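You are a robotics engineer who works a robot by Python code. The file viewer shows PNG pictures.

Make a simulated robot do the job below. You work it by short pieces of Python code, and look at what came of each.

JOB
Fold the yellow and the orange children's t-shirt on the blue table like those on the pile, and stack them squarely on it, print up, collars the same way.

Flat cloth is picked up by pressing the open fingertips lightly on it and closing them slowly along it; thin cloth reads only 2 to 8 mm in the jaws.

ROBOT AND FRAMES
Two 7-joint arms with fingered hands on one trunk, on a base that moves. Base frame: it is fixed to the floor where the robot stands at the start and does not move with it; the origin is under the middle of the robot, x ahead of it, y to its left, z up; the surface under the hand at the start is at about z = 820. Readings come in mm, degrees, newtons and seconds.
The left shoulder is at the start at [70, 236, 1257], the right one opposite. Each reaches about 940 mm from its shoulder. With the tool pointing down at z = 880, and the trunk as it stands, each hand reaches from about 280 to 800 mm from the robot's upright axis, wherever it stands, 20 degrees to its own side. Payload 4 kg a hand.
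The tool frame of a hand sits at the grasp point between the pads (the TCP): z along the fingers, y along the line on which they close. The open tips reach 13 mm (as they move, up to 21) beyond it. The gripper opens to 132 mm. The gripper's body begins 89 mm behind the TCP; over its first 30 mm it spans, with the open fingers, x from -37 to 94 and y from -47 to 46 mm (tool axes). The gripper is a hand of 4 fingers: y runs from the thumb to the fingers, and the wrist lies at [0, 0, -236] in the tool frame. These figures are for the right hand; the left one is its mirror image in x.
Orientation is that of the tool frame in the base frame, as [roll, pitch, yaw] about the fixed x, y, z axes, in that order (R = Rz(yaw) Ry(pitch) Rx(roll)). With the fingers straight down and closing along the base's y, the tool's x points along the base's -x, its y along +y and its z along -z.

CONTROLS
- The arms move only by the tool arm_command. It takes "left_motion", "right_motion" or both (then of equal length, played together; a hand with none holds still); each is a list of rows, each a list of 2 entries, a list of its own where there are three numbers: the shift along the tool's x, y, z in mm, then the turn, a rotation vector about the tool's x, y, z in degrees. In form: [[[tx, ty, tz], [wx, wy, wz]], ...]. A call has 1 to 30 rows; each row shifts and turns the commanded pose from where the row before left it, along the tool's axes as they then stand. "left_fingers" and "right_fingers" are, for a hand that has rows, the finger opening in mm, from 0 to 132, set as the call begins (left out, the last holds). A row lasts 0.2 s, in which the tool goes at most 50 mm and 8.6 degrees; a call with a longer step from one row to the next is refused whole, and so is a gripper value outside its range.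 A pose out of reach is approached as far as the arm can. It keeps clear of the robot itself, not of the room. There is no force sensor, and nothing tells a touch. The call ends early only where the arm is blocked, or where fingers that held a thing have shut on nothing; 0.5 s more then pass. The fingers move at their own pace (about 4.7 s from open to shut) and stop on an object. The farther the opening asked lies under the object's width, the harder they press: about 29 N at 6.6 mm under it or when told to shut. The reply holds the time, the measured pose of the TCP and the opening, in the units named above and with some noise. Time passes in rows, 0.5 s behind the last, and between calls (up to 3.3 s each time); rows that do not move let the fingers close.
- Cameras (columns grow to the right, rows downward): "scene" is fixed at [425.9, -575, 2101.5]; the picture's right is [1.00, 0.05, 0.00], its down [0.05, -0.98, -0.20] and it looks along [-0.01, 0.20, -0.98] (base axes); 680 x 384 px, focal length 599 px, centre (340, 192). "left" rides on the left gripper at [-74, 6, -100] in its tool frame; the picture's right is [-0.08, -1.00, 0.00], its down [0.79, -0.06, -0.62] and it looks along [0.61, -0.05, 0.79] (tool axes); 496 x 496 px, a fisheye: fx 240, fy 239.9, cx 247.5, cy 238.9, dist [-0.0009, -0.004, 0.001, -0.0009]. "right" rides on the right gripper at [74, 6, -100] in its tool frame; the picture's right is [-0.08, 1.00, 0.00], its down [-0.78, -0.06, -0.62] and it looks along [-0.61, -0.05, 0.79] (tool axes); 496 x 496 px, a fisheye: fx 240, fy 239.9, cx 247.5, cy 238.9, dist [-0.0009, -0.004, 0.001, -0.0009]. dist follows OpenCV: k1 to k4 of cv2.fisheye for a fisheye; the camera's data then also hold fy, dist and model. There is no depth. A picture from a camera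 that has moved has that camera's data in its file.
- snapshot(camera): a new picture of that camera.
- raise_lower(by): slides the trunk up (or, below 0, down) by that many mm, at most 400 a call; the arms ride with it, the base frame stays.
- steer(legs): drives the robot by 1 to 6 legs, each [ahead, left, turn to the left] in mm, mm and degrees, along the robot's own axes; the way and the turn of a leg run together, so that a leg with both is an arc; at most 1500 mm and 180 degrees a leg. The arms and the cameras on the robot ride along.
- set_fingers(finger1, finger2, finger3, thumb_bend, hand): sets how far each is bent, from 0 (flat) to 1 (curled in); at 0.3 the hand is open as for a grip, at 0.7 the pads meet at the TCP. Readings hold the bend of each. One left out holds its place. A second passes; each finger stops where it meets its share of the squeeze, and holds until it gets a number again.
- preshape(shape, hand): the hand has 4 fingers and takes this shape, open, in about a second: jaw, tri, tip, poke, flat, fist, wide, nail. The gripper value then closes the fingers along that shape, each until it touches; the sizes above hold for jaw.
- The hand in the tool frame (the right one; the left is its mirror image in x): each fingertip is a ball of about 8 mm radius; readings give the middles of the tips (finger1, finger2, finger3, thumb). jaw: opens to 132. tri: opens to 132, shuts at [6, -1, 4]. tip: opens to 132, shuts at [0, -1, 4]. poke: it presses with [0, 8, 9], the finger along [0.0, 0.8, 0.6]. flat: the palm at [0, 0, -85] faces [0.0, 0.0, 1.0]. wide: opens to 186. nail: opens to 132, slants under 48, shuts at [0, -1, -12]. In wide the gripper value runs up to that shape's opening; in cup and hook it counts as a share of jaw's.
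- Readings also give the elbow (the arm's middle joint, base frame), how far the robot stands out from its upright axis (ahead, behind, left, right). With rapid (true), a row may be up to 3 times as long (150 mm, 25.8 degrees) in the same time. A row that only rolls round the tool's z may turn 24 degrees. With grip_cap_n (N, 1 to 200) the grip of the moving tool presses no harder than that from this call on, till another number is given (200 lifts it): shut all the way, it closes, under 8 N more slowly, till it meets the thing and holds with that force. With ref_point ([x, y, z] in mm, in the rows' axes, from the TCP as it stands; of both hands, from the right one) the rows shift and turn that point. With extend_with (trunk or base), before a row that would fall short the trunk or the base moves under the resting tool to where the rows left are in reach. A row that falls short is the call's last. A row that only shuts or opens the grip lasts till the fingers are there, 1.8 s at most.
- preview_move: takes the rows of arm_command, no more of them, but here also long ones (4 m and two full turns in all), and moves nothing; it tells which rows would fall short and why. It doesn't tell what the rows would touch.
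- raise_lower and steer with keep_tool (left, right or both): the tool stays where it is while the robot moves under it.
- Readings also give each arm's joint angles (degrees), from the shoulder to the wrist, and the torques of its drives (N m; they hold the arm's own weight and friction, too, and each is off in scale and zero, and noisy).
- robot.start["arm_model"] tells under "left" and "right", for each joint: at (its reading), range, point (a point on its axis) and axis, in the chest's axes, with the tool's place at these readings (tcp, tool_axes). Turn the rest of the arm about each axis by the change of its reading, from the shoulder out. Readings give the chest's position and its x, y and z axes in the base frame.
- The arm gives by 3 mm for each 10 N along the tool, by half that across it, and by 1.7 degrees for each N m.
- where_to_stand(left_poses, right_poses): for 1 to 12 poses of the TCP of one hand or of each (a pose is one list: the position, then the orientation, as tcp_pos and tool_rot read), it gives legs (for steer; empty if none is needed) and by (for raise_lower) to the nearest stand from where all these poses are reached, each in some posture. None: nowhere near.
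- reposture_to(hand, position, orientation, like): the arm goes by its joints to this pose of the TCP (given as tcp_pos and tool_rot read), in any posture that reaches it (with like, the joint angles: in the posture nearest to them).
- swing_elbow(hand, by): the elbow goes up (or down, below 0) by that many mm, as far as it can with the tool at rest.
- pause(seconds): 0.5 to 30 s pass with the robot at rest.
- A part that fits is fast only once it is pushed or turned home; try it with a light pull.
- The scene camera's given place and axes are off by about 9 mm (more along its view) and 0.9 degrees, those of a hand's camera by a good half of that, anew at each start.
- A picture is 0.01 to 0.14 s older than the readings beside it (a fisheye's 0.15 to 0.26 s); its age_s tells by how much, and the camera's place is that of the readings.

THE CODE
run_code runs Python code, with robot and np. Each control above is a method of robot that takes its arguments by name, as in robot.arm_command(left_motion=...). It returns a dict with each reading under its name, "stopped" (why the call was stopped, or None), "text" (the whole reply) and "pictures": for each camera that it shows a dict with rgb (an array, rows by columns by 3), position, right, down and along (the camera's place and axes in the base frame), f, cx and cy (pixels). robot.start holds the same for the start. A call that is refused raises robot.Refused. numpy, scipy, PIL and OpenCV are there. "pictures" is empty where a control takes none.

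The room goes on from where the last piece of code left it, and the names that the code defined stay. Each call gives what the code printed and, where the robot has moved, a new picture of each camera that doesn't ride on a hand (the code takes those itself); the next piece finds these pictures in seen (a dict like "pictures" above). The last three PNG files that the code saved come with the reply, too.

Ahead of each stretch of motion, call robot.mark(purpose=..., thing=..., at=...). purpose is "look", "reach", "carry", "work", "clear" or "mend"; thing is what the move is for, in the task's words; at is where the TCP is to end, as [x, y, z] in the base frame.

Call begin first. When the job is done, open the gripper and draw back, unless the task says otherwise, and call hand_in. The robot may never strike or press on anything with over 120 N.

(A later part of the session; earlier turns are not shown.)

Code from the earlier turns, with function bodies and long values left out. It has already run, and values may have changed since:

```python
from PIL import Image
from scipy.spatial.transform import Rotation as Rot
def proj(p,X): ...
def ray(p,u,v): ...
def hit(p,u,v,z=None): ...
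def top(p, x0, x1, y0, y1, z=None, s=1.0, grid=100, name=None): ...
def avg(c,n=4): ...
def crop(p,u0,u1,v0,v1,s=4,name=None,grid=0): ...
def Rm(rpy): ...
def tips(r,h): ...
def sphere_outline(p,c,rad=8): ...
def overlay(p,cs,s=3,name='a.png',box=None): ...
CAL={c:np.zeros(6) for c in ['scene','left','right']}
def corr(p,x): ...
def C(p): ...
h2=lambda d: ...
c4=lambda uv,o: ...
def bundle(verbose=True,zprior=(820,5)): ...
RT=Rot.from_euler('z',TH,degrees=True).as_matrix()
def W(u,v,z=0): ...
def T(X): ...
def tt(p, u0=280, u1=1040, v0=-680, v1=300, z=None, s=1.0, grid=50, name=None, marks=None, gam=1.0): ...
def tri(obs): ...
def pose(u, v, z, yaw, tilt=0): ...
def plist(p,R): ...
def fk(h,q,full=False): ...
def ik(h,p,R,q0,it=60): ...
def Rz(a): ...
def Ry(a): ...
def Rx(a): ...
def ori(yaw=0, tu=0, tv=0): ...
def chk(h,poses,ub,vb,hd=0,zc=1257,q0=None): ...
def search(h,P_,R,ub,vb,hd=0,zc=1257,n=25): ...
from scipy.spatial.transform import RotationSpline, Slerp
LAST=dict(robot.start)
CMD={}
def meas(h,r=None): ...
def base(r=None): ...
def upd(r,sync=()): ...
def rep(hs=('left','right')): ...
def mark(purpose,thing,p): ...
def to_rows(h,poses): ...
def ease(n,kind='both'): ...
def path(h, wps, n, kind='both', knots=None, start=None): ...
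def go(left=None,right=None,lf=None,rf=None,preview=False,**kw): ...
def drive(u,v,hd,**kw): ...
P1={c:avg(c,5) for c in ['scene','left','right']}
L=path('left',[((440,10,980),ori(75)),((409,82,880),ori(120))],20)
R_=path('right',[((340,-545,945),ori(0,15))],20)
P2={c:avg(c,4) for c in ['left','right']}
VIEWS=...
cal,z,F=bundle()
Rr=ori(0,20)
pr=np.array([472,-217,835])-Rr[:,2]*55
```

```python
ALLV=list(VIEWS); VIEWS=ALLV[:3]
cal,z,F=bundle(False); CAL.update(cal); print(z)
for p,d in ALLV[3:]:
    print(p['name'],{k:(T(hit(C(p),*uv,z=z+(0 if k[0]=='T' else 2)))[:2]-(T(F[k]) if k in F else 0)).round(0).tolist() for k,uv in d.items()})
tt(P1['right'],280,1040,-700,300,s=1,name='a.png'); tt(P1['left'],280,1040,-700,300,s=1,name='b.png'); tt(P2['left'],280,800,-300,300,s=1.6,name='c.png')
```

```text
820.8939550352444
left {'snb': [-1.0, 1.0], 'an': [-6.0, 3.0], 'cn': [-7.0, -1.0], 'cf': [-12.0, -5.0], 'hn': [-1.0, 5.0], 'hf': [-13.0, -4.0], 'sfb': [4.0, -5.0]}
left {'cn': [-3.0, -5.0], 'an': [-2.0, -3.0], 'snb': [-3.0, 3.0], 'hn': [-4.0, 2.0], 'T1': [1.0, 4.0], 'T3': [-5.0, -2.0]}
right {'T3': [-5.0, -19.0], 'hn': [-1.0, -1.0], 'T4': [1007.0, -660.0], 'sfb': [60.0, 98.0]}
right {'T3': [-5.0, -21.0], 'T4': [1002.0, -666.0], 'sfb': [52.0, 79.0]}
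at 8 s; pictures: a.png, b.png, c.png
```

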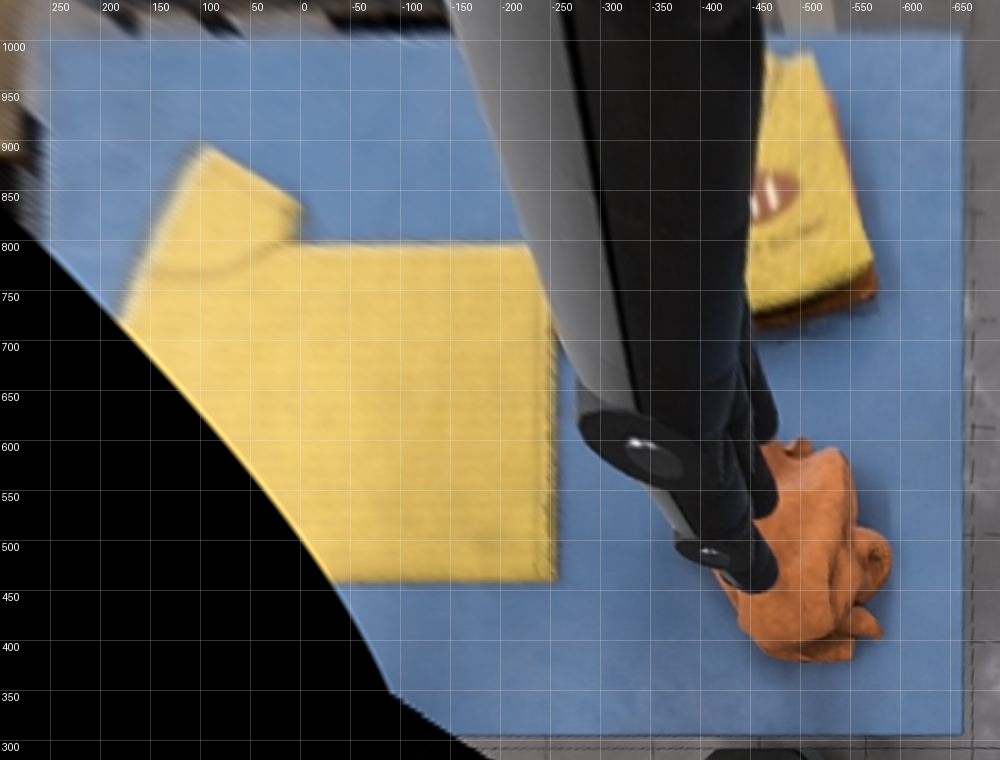

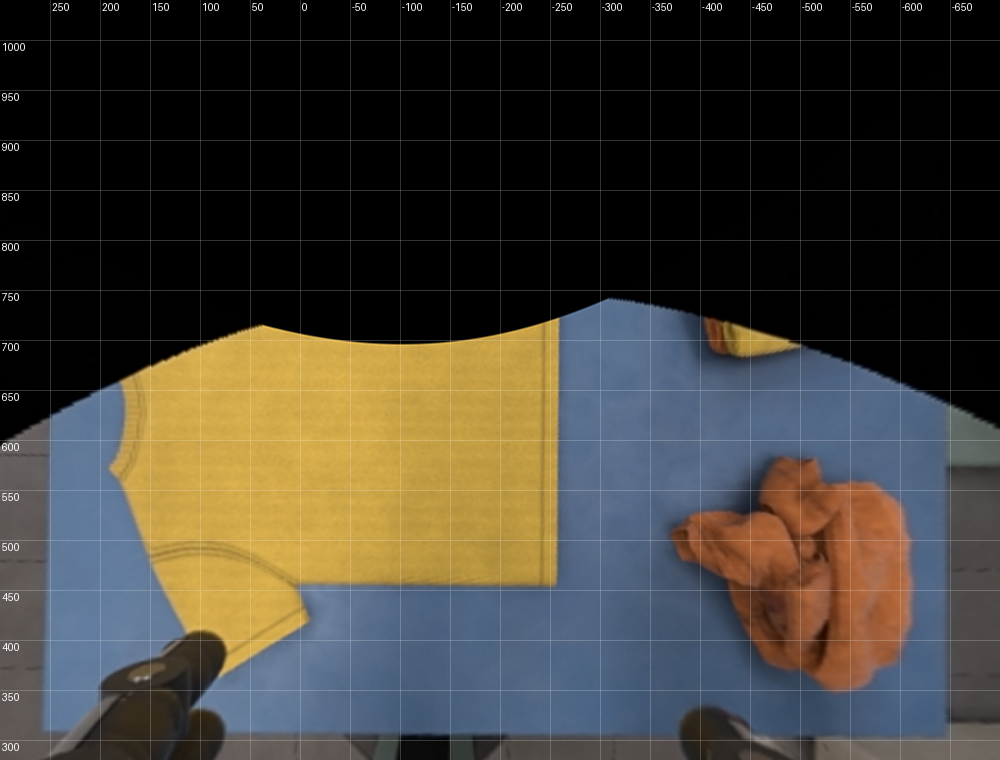

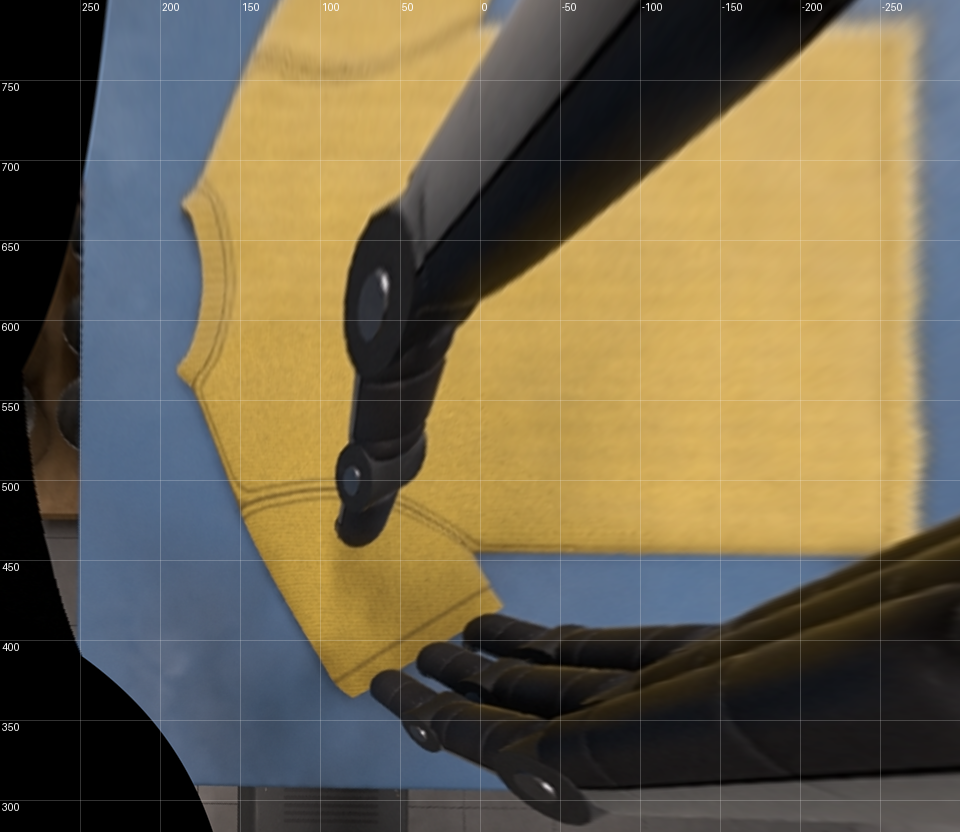

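```python
for p,d in ALLV[5:]: d['sft']=d.pop('sfb')
VIEWS=ALLV
cal,z,F=bundle(); print({k:T(v).round(0) for k,v in F.items()})
```

```text
scene snt [-0.5  0.4]; scene snb [0.2 0.3]; scene an [-0.3 -0.8]; scene hn [ 0.5 -0. ]; scene hf [-1.   0.6]; scene af [0. 0.]; scene sfb [0.5 0.2]; scene sft [ 0.1 -0. ]; scene cn [ 0.2 -0.3]; scene cf [-0.9 -0.3]; scene T1 [ 0.6 -0. ]; scene T2 [ 0. -0.]; left snt [-0.3 -0.8]; left snb [ 0.1 -0.1]; left an [0.5 0.1]; left hn [-0.2 -0.4]; left cn [-0.2  0.7]; left T1 [-0.3 -0.1]; left T3 [0.6 0.7]; right snt [-0.1 -0.4]; right snb [-0.3  0.6]; right an [ 0.5 -0.9]; right hn [-0.4  0.4]; right hf [-0.1 -1. ]; right cn [0.2 0.4]; right cf [-0.1  0.5]; left snb [-0.2 -1.5]; left an [0.3 1.4]; left cn [-0.3  0.5]; left cf [0.6 0.6]; left hn [-1.4  0.1]; left hf [2.  0.1]; left sfb [-0.9 -1.5]; left cn [-1.  -0.4]; left an [-1.2  0.6]; left snb [ 1.4 -0.8]; left hn [-0.1 -0.3]; left T1 [0.8 0.4]; left T3 [0.5 0.7]; right T3 [0.1 0.2]; right hn [ 0.1 -0. ]; right T4 [-0.1 -0.1]; right sft [-0.3 -0.2]; right T3 [ 0.2 -0.1]; right T4 [0.  0.2]; right sft [ 0.1 -0.1]; left left 0 [0.3 0.1]; left left 1 [ 0.5 -0.2]; left left 2 [ 0.1 -0.3]; left left 3 [-0.3 -0.1]; right right 0 [-0.2 -0.4]; right right 1 [1.  0.1]; right right 2 [0.5 0.9]; right right 3 [-0.7  0.1]; scene right 2 [1.5 0.9]; scene right 3 [ 1.7 -0.9]; scene left 3 [ 1.  -0.8]; 
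cost 51.322177630511895 z 818.5986264350465 vis [-1.3  2.1  0.1  1.8]
{'scene': array([ 1.44, -1.59,  0.77,  0.81, -0.54,  0.53]), 'left': array([ 3.78, -2.45, -1.64,  0.42,  0.79, -0.19]), 'right': array([ 5.2 ,  1.4 , -5.14,  0.13,  0.1 ,  0.08])}
[[-0.   0.   0.  -0.  -0.   0. ]
 [-1.1 -1.  -0.  -0.1  0.2 -0. ]
 [-1.7 -1.7  1.   0.2 -0.1  0. ]
 [ 0.6  1.2 -0.7  0.2 -0.1 -0.1]
 [-0.1  0.8 -2.8  0.1  0.3 -0.1]
 [ 0.3  0.2  1.2  0.1 -0.1 -0. ]
 [ 1.6 -0.8  0.  -0.   0.2  0. ]]
{'T1': array([308., 255.]), 'T2': array([1002.,  249.]), 'T3': array([ 306., -661.]), 'T4': array([1004., -662.]), 'af': array([793.,  -3.]), 'an': array([456.,   3.]), 'cf': array([678., 189.]), 'cn': array([570., 191.]), 'hf': array([ 788., -263.]), 'hn': array([ 459., -259.]), 'sfb': array([830., -13.]), 'sft': array([886.,  78.]), 'snb': array([421., -14.]), 'snt': array([363.,  80.])}
at 8 s; pictures: none, as the robot has not moved
```

```python
CAL.update(cal); ZT=819.5
def repost(h,p,R,like):
    r=robot.reposture_to(hand=h,position=[float(x) for x in W(*p)],orientation=[float(x) for x in Rot.from_matrix(RT@R).as_euler('xyz',degrees=True)],like=[float(x) for x in like])
    upd(r); CMD[h]=(np.array(p,float),R); return r
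pr=np.array([466,-218,895.])
mark('reach','yellow t-shirt',pr)
r=repost('right',pr,ori(0,20),[100,28,-117,129,-70,-27,98]); rep()
P3={c:avg(c,3) for c in ['right']}
crop(P3['right'],0,496,0,496,2,'a.png'); tt(P3['right'],380,820,-400,0,s=2,grid=20,name='b.png')
```

```text
t 12.1 base [ 11.1 -97.   -0.1] chest z 1257.3
left [408.   84.3 879.6] err [-1.   2.3 -0.4] rot err [-0.2  0.2  0.1] w 48.4 bend [0.56, 0.56, 0.56, 0.55] 
   tips [[-23.1, 32.0, 4.9], [-0.1, 32.5, 4.9], [23.1, 31.9, 5.1], [-0.4, -33.8, 3.1]] 
   q [103.5, 40.6, -120.0, 127.5, -66.8, -4.4, 23.7] tq [16.78, -1.92, 9.36, 1.52, -0.11, 0.22, -0.29]
right [ 466.1 -217.6  894.8] err [ 0.1  0.4 -0.2] rot err [-0.1  0.1 -0. ] w 47.9 bend [0.02, 0.56, 0.02, 0.55] 
   tips [[23.1, 100.6, -11.3], [0.3, 30.8, 4.3], [-23.0, 100.2, -11.1], [-0.1, -32.4, 3.5]] 
   q [101.8, 27.3, -116.7, 128.0, -69.6, -24.3, 97.7] tq [18.51, 1.05, 7.02, -0.58, 0.01, -0.27, -0.13]
at 12 s; pictures: scene, a.png, b.png
```

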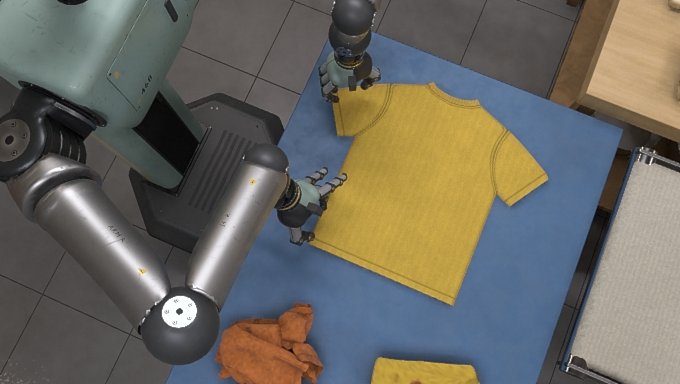

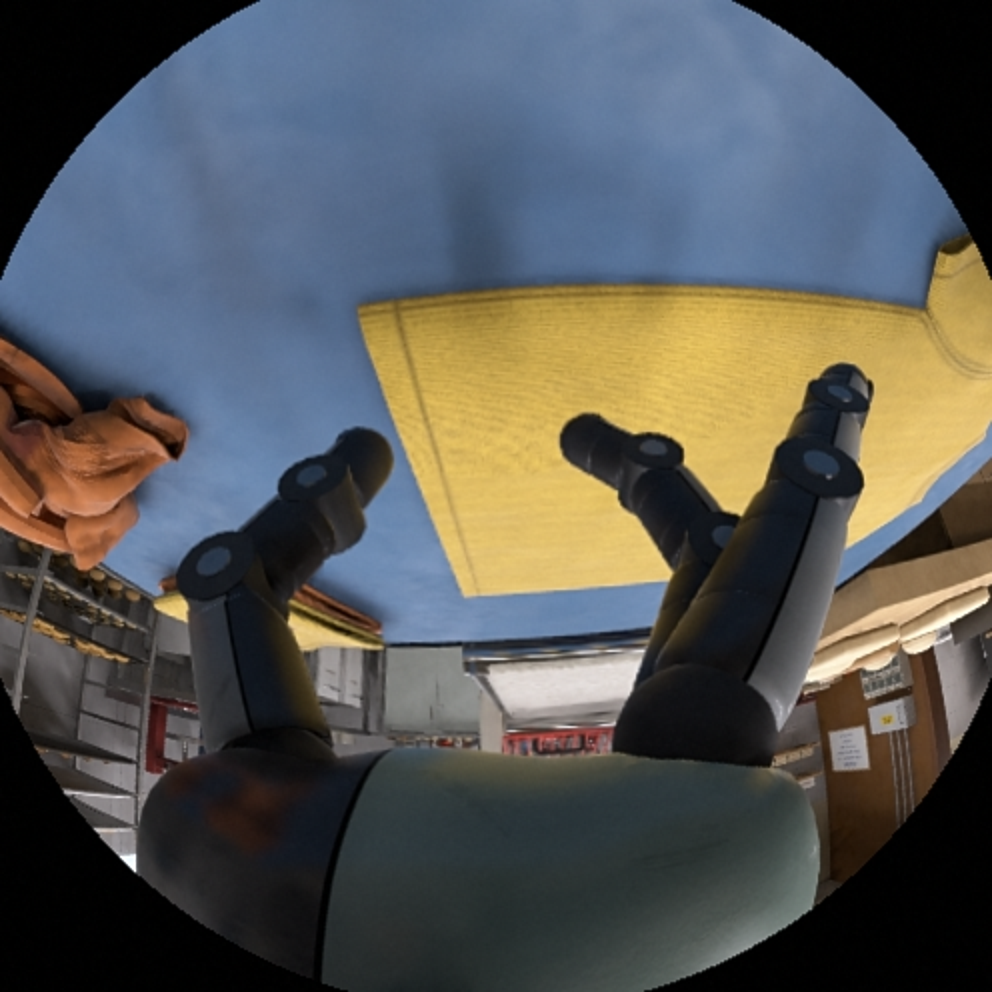

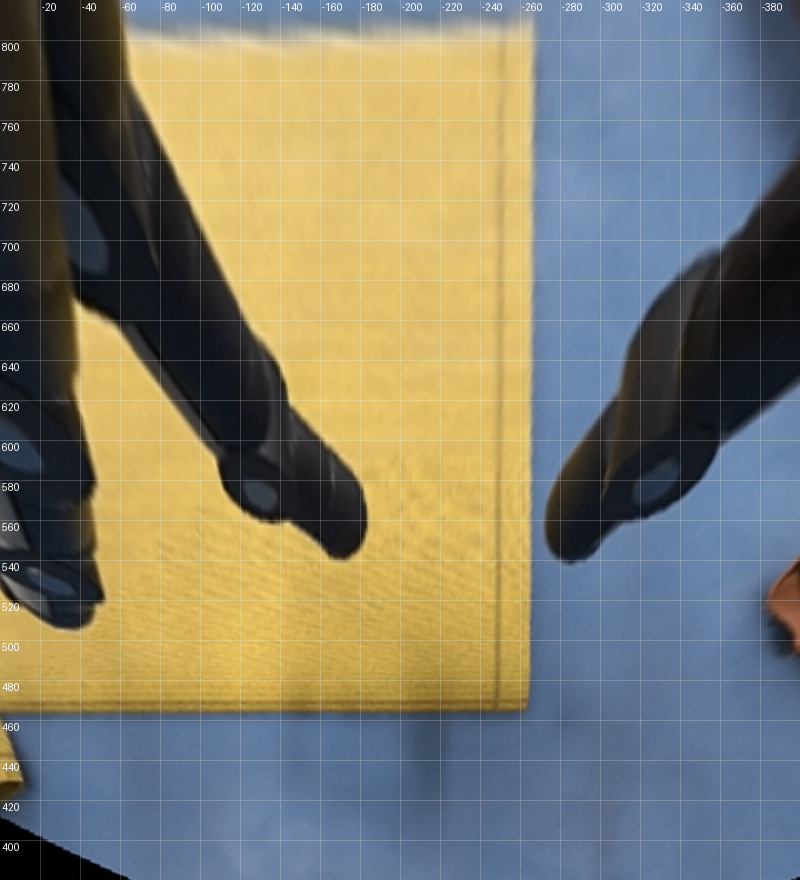

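```python
def stat(n=6):
    rs=[robot.snapshot(camera='scene') for i in range(n)]; out={}
    for h in ('left','right'):
        out[h]=dict(p=np.mean([meas(h,r)[0] for r in rs],0),tq=np.mean([r[h+'_joint torques'] for r in rs],0),q=np.mean([r[h+'_joint angles'] for r in rs],0),tips=np.mean([r[h+'_fingertips'] for r in rs],0))
    return out
def show(s,hs=('left','right')):
    for h in hs: print(h,'z',round(CMD[h][0][2],1),'err',(s[h]['p']-CMD[h][0]).round(1),'tq',s[h]['tq'].round(2),'tips',s[h]['tips'][:,1:].round(1).tolist())
mark('reach','yellow t-shirt',(408,82,834))
go(path('left',[((408,82,840),None)],6),path('right',[((470,-219,840),None)],6)); show(stat())
for z in (836,833):
    go([((408,82,z),CMD['left'][1])],[((470,-219,z),CMD['right'][1])]); show(stat())
P4={c:avg(c,2) for c in ['left','right']}
crop(P4['right'],100,400,100,350,3,'a.png'); crop(P4['left'],100,400,100,350,3,'b.png')
```

```text
Traceback (most recent call last):
  File "code18", line 10, in <module>
    go(path('left',[((408,82,840),None)],6),path('right',[((470,-219,840),None)],6)); show(stat())
                                                                                           ~~~~^^
  File "code18", line 5, in stat
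    out[h]=dict(p=np.mean([meas(h,r)[0] for r in rs],0),tq=np.mean([r[h+'_joint torques'] for r in rs],0),q=np.mean([r[h+'_joint angles'] for r in rs],0),tips=np.mean([r[h+'_fingertips'] for r in rs],0))
                           ~~~~^^^^^
  File "code10", line 7, in meas
    return T(r[h+'_tcp_pos']),RT.T@Rm(r[h+'_tool_rot'])
             ~^^^^^^^^^^^^^^
KeyError: 'left_tcp_pos'
at 14 s; pictures: scene
```

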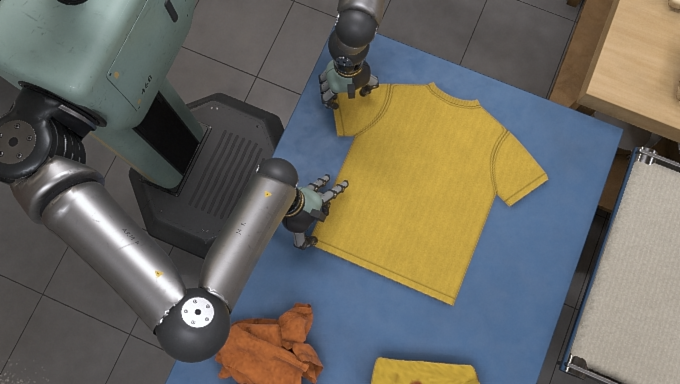

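```python
def show(hs=('left','right')):
    for h in hs: print(h,'z',round(CMD[h][0][2],1),'err',(meas(h)[0]-CMD[h][0]).round(1),'w',LAST[h+'_width'],'tq',LAST[h+'_joint torques'],'tips',np.array(LAST[h+'_fingertips'])[:,1:].round(1).tolist())
show()
for z in (836,833):
    go([((408,82,z),CMD['left'][1])],[((470,-219,z),CMD['right'][1])]); show()
P4={c:avg(c,2) for c in ['left','right']}
crop(P4['right'],100,400,100,350,3,'a.png'); crop(P4['left'],100,400,100,350,3,'b.png')
```

```text
left z 840.0 err [-1.6  1.6 -0.1] w 48.4 tq [16.77, -2.18, 9.78, 2.75, -0.27, 0.09, -0.29] tips [[32.0, 4.9], [32.5, 4.9], [31.9, 5.1], [-33.8, 3.1]]
right z 840.0 err [-0.4  0.8  0.2] w 47.9 tq [19.01, 0.96, 6.71, 0.56, 0.09, -0.38, -0.06] tips [[100.6, -11.3], [30.8, 4.3], [100.2, -11.1], [-32.4, 3.5]]
left z 836.0 err [-1.7  1.3  0.4] w 48.4 tq [16.89, -1.33, 9.77, 2.35, -0.17, 0.09, -0.37] tips [[32.0, 4.9], [32.5, 4.9], [31.9, 5.1], [-33.8, 3.1]]
right z 836.0 err [-0.3  0.6  1.1] w 48.0 tq [17.91, 0.14, 6.11, 0.4, 0.1, -0.28, -0.04] tips [[100.6, -11.3], [31.4, 5.3], [100.2, -11.1], [-32.4, 3.5]]
left z 833.0 err [-2.   0.8  1.4] w 48.4 tq [16.27, -1.25, 9.39, 2.25, -0.1, 0.26, -0.34] tips [[32.0, 4.9], [32.5, 4.9], [31.9, 5.1], [-33.8, 3.1]]
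right z 833.0 err [-0.1  0.7  3.5] w 48.4 tq [15.02, 0.14, 4.67, 0.2, 0.23, 0.26, 0.04] tips [[100.6, -11.3], [31.4, 5.3], [100.2, -11.1], [-33.8, 2.9]]
at 15 s; pictures: scene, a.png, b.png
```

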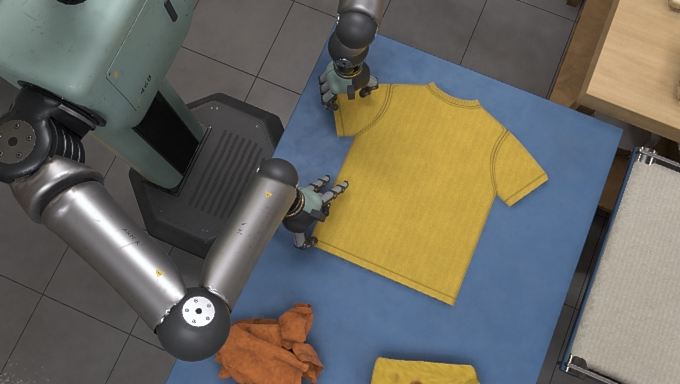

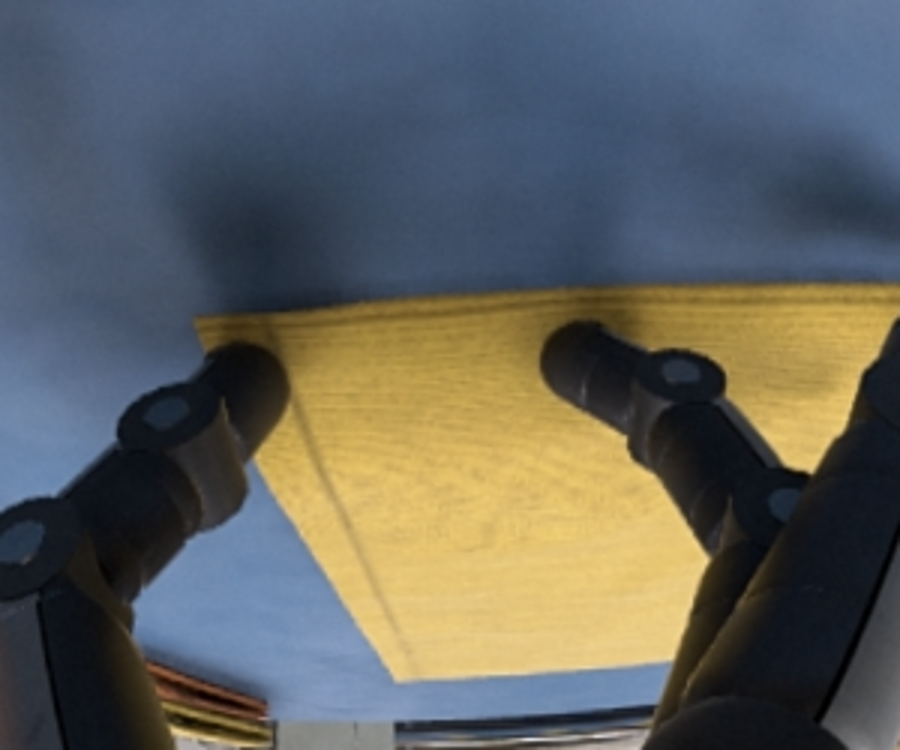

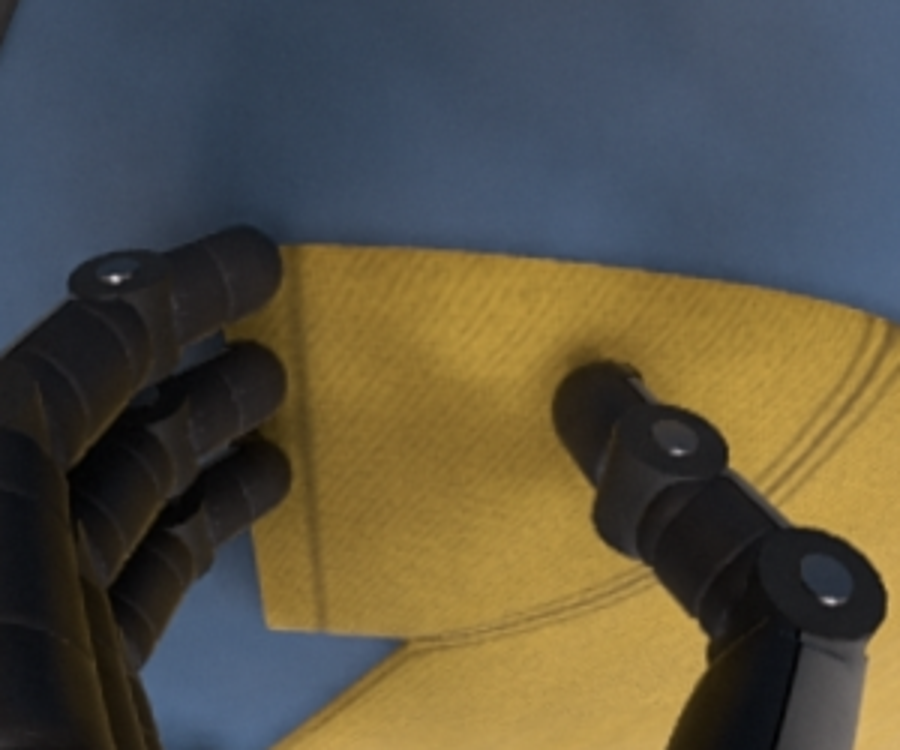

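```python
mark('work','yellow t-shirt',(425,92,832))
a=np.array([0.863,0.505,0])
pl=np.array([408,82,831.5]); pr=np.array([470,-219,833.5])
L=[(pl,CMD['left'][1])]+[(pl+a*18*min(1,(i+1)/7),CMD['left'][1]) for i in range(9)]
R_=[(pr,CMD['right'][1])]+[(pr+np.array([0,18,0])*min(1,(i+1)/7),CMD['right'][1]) for i in range(9)]
go(L,R_,lf=0,rf=0); show()
P4={c:avg(c,2) for c in ['left','right']}
crop(P4['right'],100,400,100,350,3,'a.png'); crop(P4['left'],100,400,100,350,3,'b.png')
```

```text
left z 831.5 err [-0.2  0.7  2.8] w 0.0 tq [14.94, -1.98, 7.99, 1.89, -0.36, 0.31, -0.09] tips [[1.0, 5.4], [8.7, 5.7], [5.0, 6.4], [-11.6, 3.7]]
right z 833.5 err [0.4 0.8 3.7] w 8.2 tq [15.23, 0.78, 5.27, 0.52, 0.71, 0.2, -0.08] tips [[100.3, -8.8], [8.7, 6.2], [100.1, -9.5], [-19.7, 4.1]]
at 19 s; pictures: scene, a.png, b.png
```

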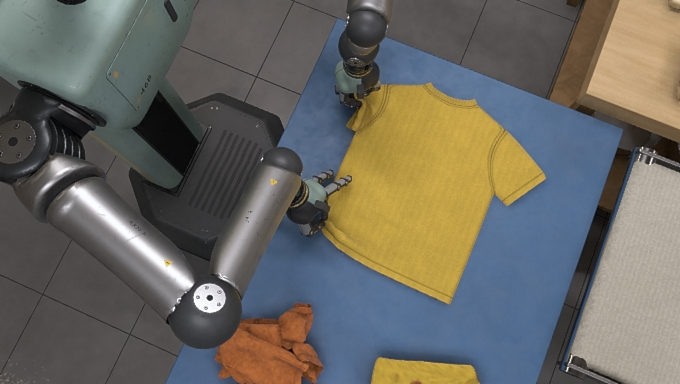

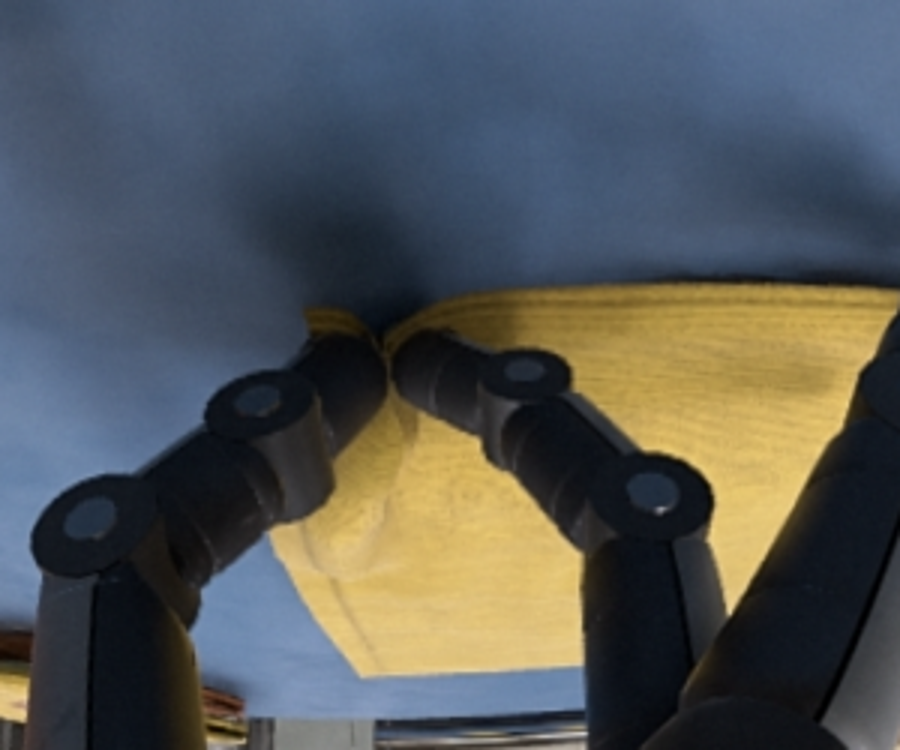

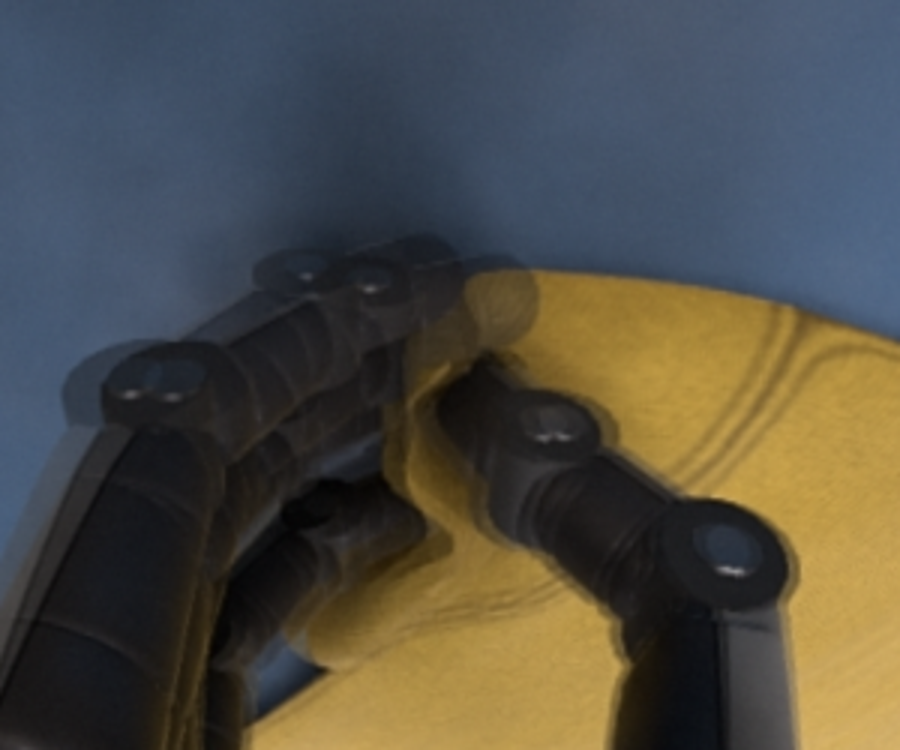

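```python
def snap(c):
    p=dict(robot.snapshot(camera=c)['pictures'][c]); p['name']=c; return p
def both(box=(100,400,100,350),s=2,name='b.png',gam=0.75):
    global PL,PR
    PL,PR=snap('left'),snap('right')
    a=np.hstack([np.array(crop(PL,*box,s)),np.array(crop(PR,*box,s))]); Image.fromarray((255*(a/255)**gam).astype(np.uint8)).save(name)
def scene(u0=300,u1=960,v0=-400,v1=280,s=1.5,name='a.png',z=None,**k):
    global PS
    PS=avg('scene',2); tt(PS,u0,u1,v0,v1,s=s,name=name,z=z or 823,**k)
both(); scene()
```

```text
at 19 s; pictures: b.png, a.png
```

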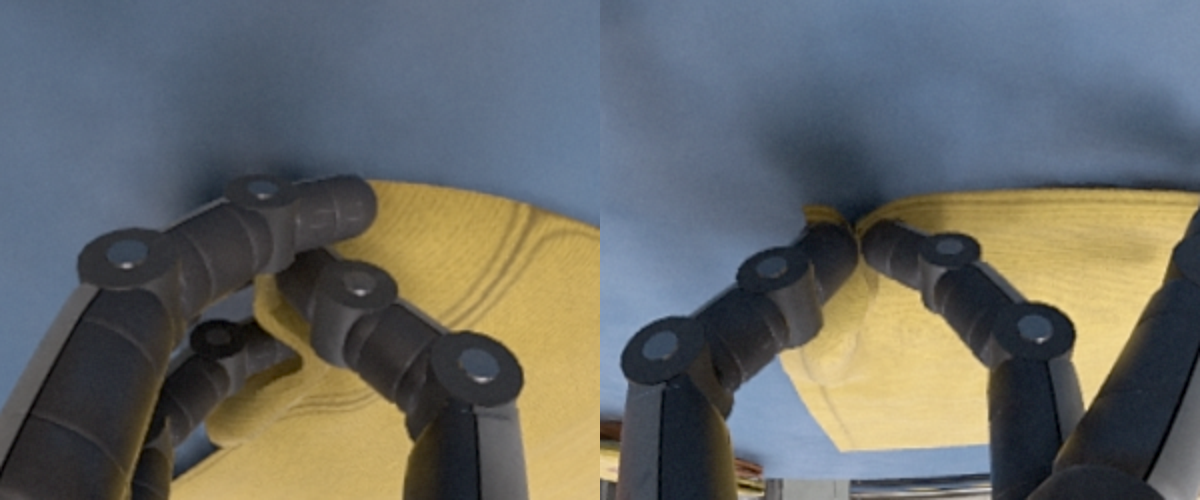

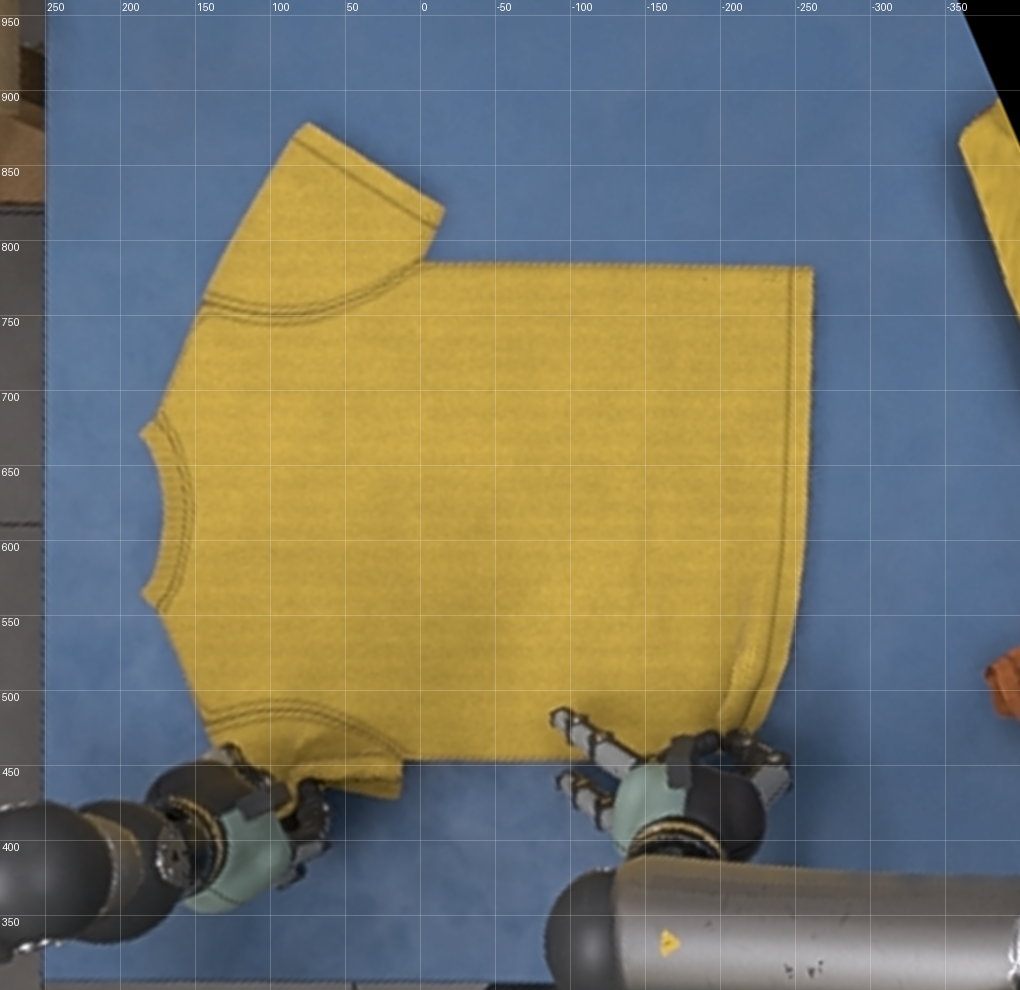

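```python
def arc(p0,p1,R0,R1,h,phis):
    out=[]; sl=Slerp([0,1],Rot.from_matrix([R0,R1])); p0=np.array(p0,float); p1=np.array(p1,float)
    for f in phis:
        s=(1-np.cos(np.pi*f))/2
        p=p0+(p1-p0)*s; p[2]+=h*np.sin(np.pi*f)
        out.append((p,sl(min(1,max(0,f))).as_matrix()))
    return out
A_L=(CMD['left'][0]+[0,0,2],(637,90,846),CMD['left'][1],ori(65),92)
A_R=(CMD['right'][0]+[0,0,2],(589,-204,846),CMD['right'][1],ori(0,-25),52)
ph=ease(12)*0.6
mark('work','yellow t-shirt',(637,90,846))
go(arc(*A_L,np.r_[ph,.7,.8,.9,1]),arc(*A_R,np.r_[ph,.7,.8,.9,1]),preview=True)
go(arc(*A_L,ph),arc(*A_R,ph)); show(); both((0,496,0,400),1); scene()
```

```text
right hand would fall short: row 16 (row 16: joint 3 at its end (1 is at the shoulder); short by 6.0 mm and 2.0 degrees; another posture of the arm reaches the last pose; with extend_with the robot looks for a place from which the rows are in reach)
left fingertips at the last pose, as now bent (base frame): [[654.0, -133.0, 849.0], [620.0, -131.0, 840.0], [613.0, -157.0, 844.0], [633.0, -144.0, 843.0]]
right fingertips at the last pose, as now bent (base frame): [[496.0, -302.0, 861.0], [478.0, -394.0, 841.0], [535.0, -316.0, 842.0], [474.0, -411.0, 843.0]]
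left z 929.2 err [-1.1  1.5 -0.3] w 0.0 tq [21.66, -1.62, 9.72, -0.26, -0.52, 0.02, -0.17] tips [[-14.7, -3.0], [14.4, 6.8], [-5.9, 2.4], [-2.5, 0.7]]
right z 891.8 err [ 0.5  0.  -0.3] w 0.0 tq [22.82, 1.2, 6.95, -2.0, -0.16, -0.03, -0.16] tips [[83.8, 1.9], [2.3, 5.9], [83.8, 2.1], [-13.6, 2.6]]
at 24 s; pictures: scene, b.png, a.png
```

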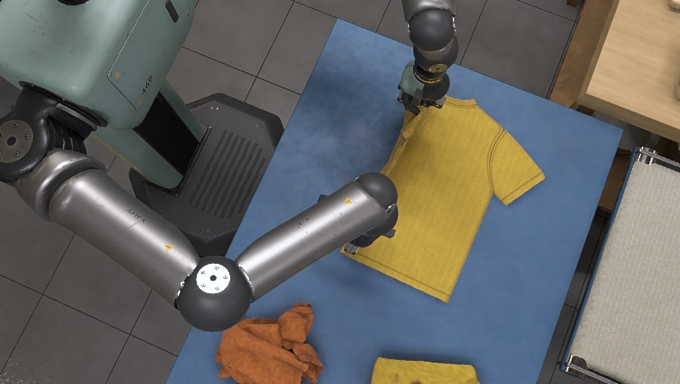

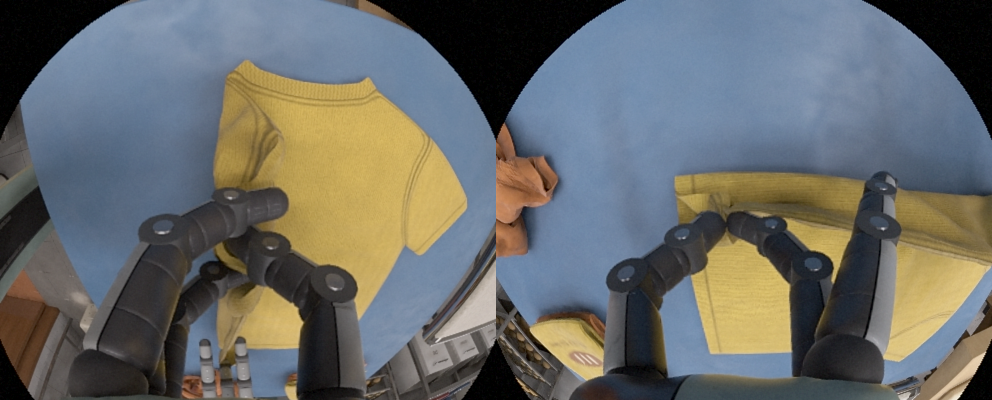

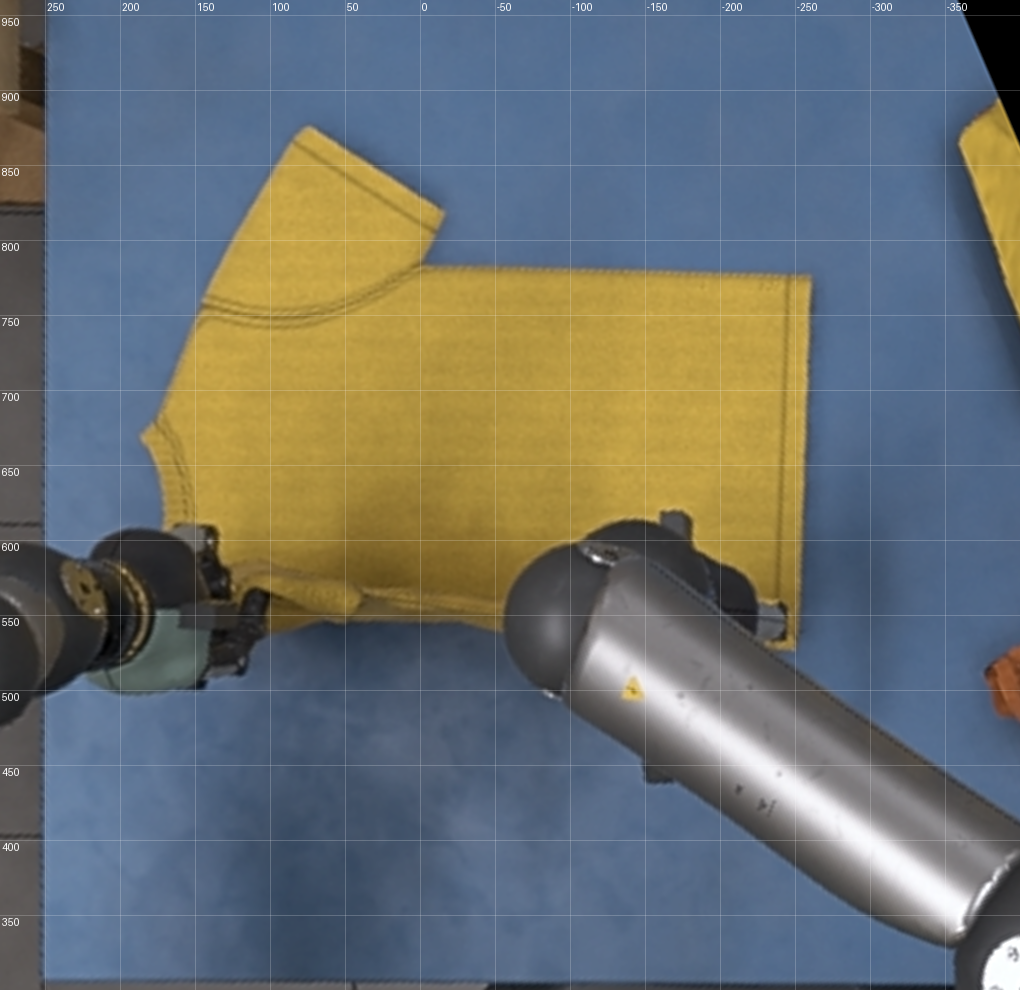

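```python
L=path('left',[((605,90,903),ori(75)),((633,90,848),ori(65))],8)
R_=path('right',[((569,-203,875),ori(0,-12)),((581,-204,848),ori(0,-17))],8)
go(L,R_); show(); both((0,496,0,400),1); scene()
tt(PR,440,820,-320,120,s=2,z=826,grid=20,name='c.png')
```

```text
left z 848.0 err [-0.7  1.4 -0.1] w 0.0 tq [25.02, -0.97, 9.06, -0.39, -0.46, -0.08, -0.31] tips [[-14.7, -3.0], [14.4, 6.8], [-7.7, 0.4], [-2.5, 0.7]]
right z 848.0 err [0.1 0.  0.1] w 0.0 tq [25.34, 1.33, 4.88, -3.34, -0.5, 0.01, -0.05] tips [[83.8, 1.9], [2.3, 5.9], [83.8, 2.1], [-13.6, 2.6]]
at 28 s; pictures: scene, b.png, a.png, c.png
```

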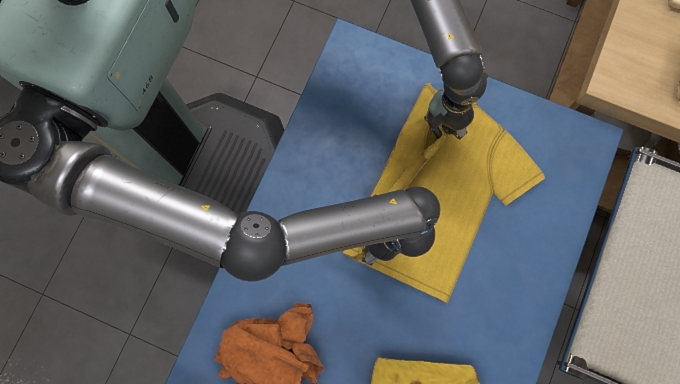

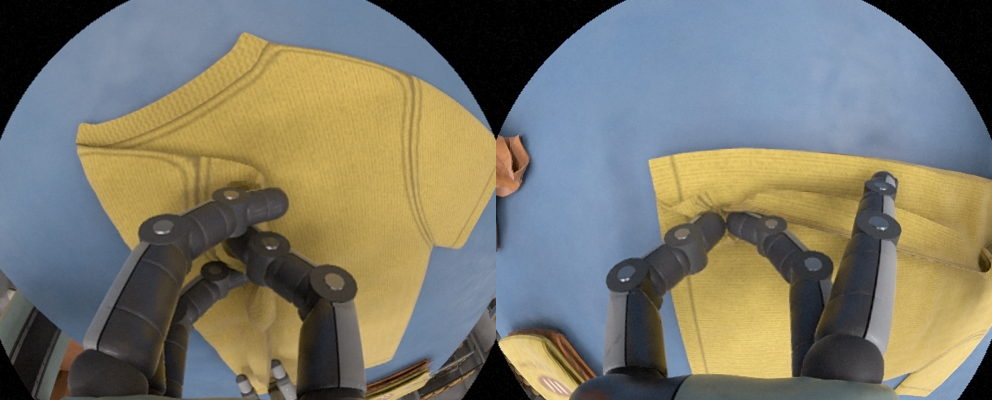

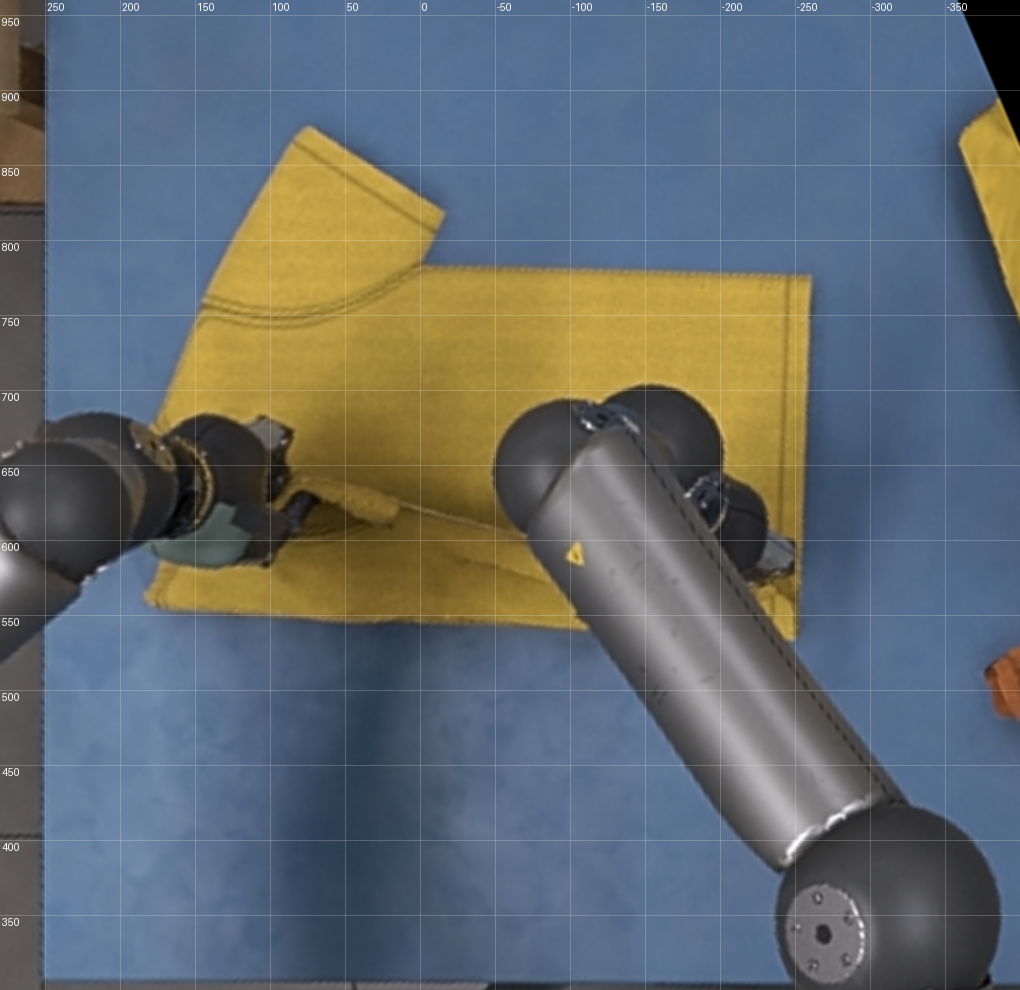

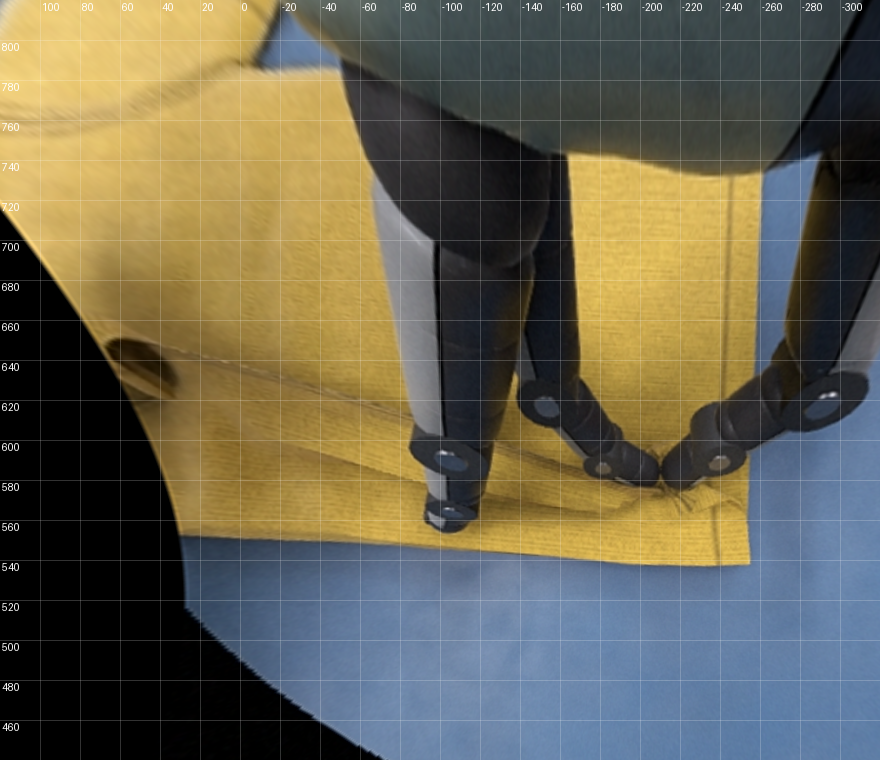

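```python
mark('mend','yellow t-shirt',(585,90,848))
kn=np.array([0,.22,.42,.6,.8,1])
L=path('left',[((600,90,892),ori(72)),((553,90,908),ori(82)),((513,90,882),ori(90)),((555,90,880),ori(80)),((584,90,848),ori(70))],20,knots=kn)
R_=path('right',[((565,-204,872),ori(0,-12)),((535,-204,883),ori(0,-5)),((510,-204,868),ori(0,0)),((540,-204,869),ori(0,-10)),((560,-205,848),ori(0,-18))],20,knots=kn)
go(L,R_); show(); both((0,496,0,400),1); scene()
tt(PR,440,820,-320,120,s=2,z=826,grid=20,name='c.png')
```

```text
left z 848.0 err [-0.5  1.6  0.2] w 0.0 tq [23.2, -0.37, 10.23, 0.3, -0.47, -0.08, -0.26] tips [[-14.7, -3.0], [16.1, 8.1], [-6.6, 0.3], [-2.5, 0.7]]
right z 848.0 err [-0.7  0.6 -0.4] w 0.0 tq [25.42, 1.57, 5.69, -3.27, -0.48, 0.06, -0.08] tips [[83.8, 1.9], [2.3, 5.9], [83.8, 2.1], [-13.6, 2.6]]
at 33 s; pictures: scene, b.png, a.png, c.png
```

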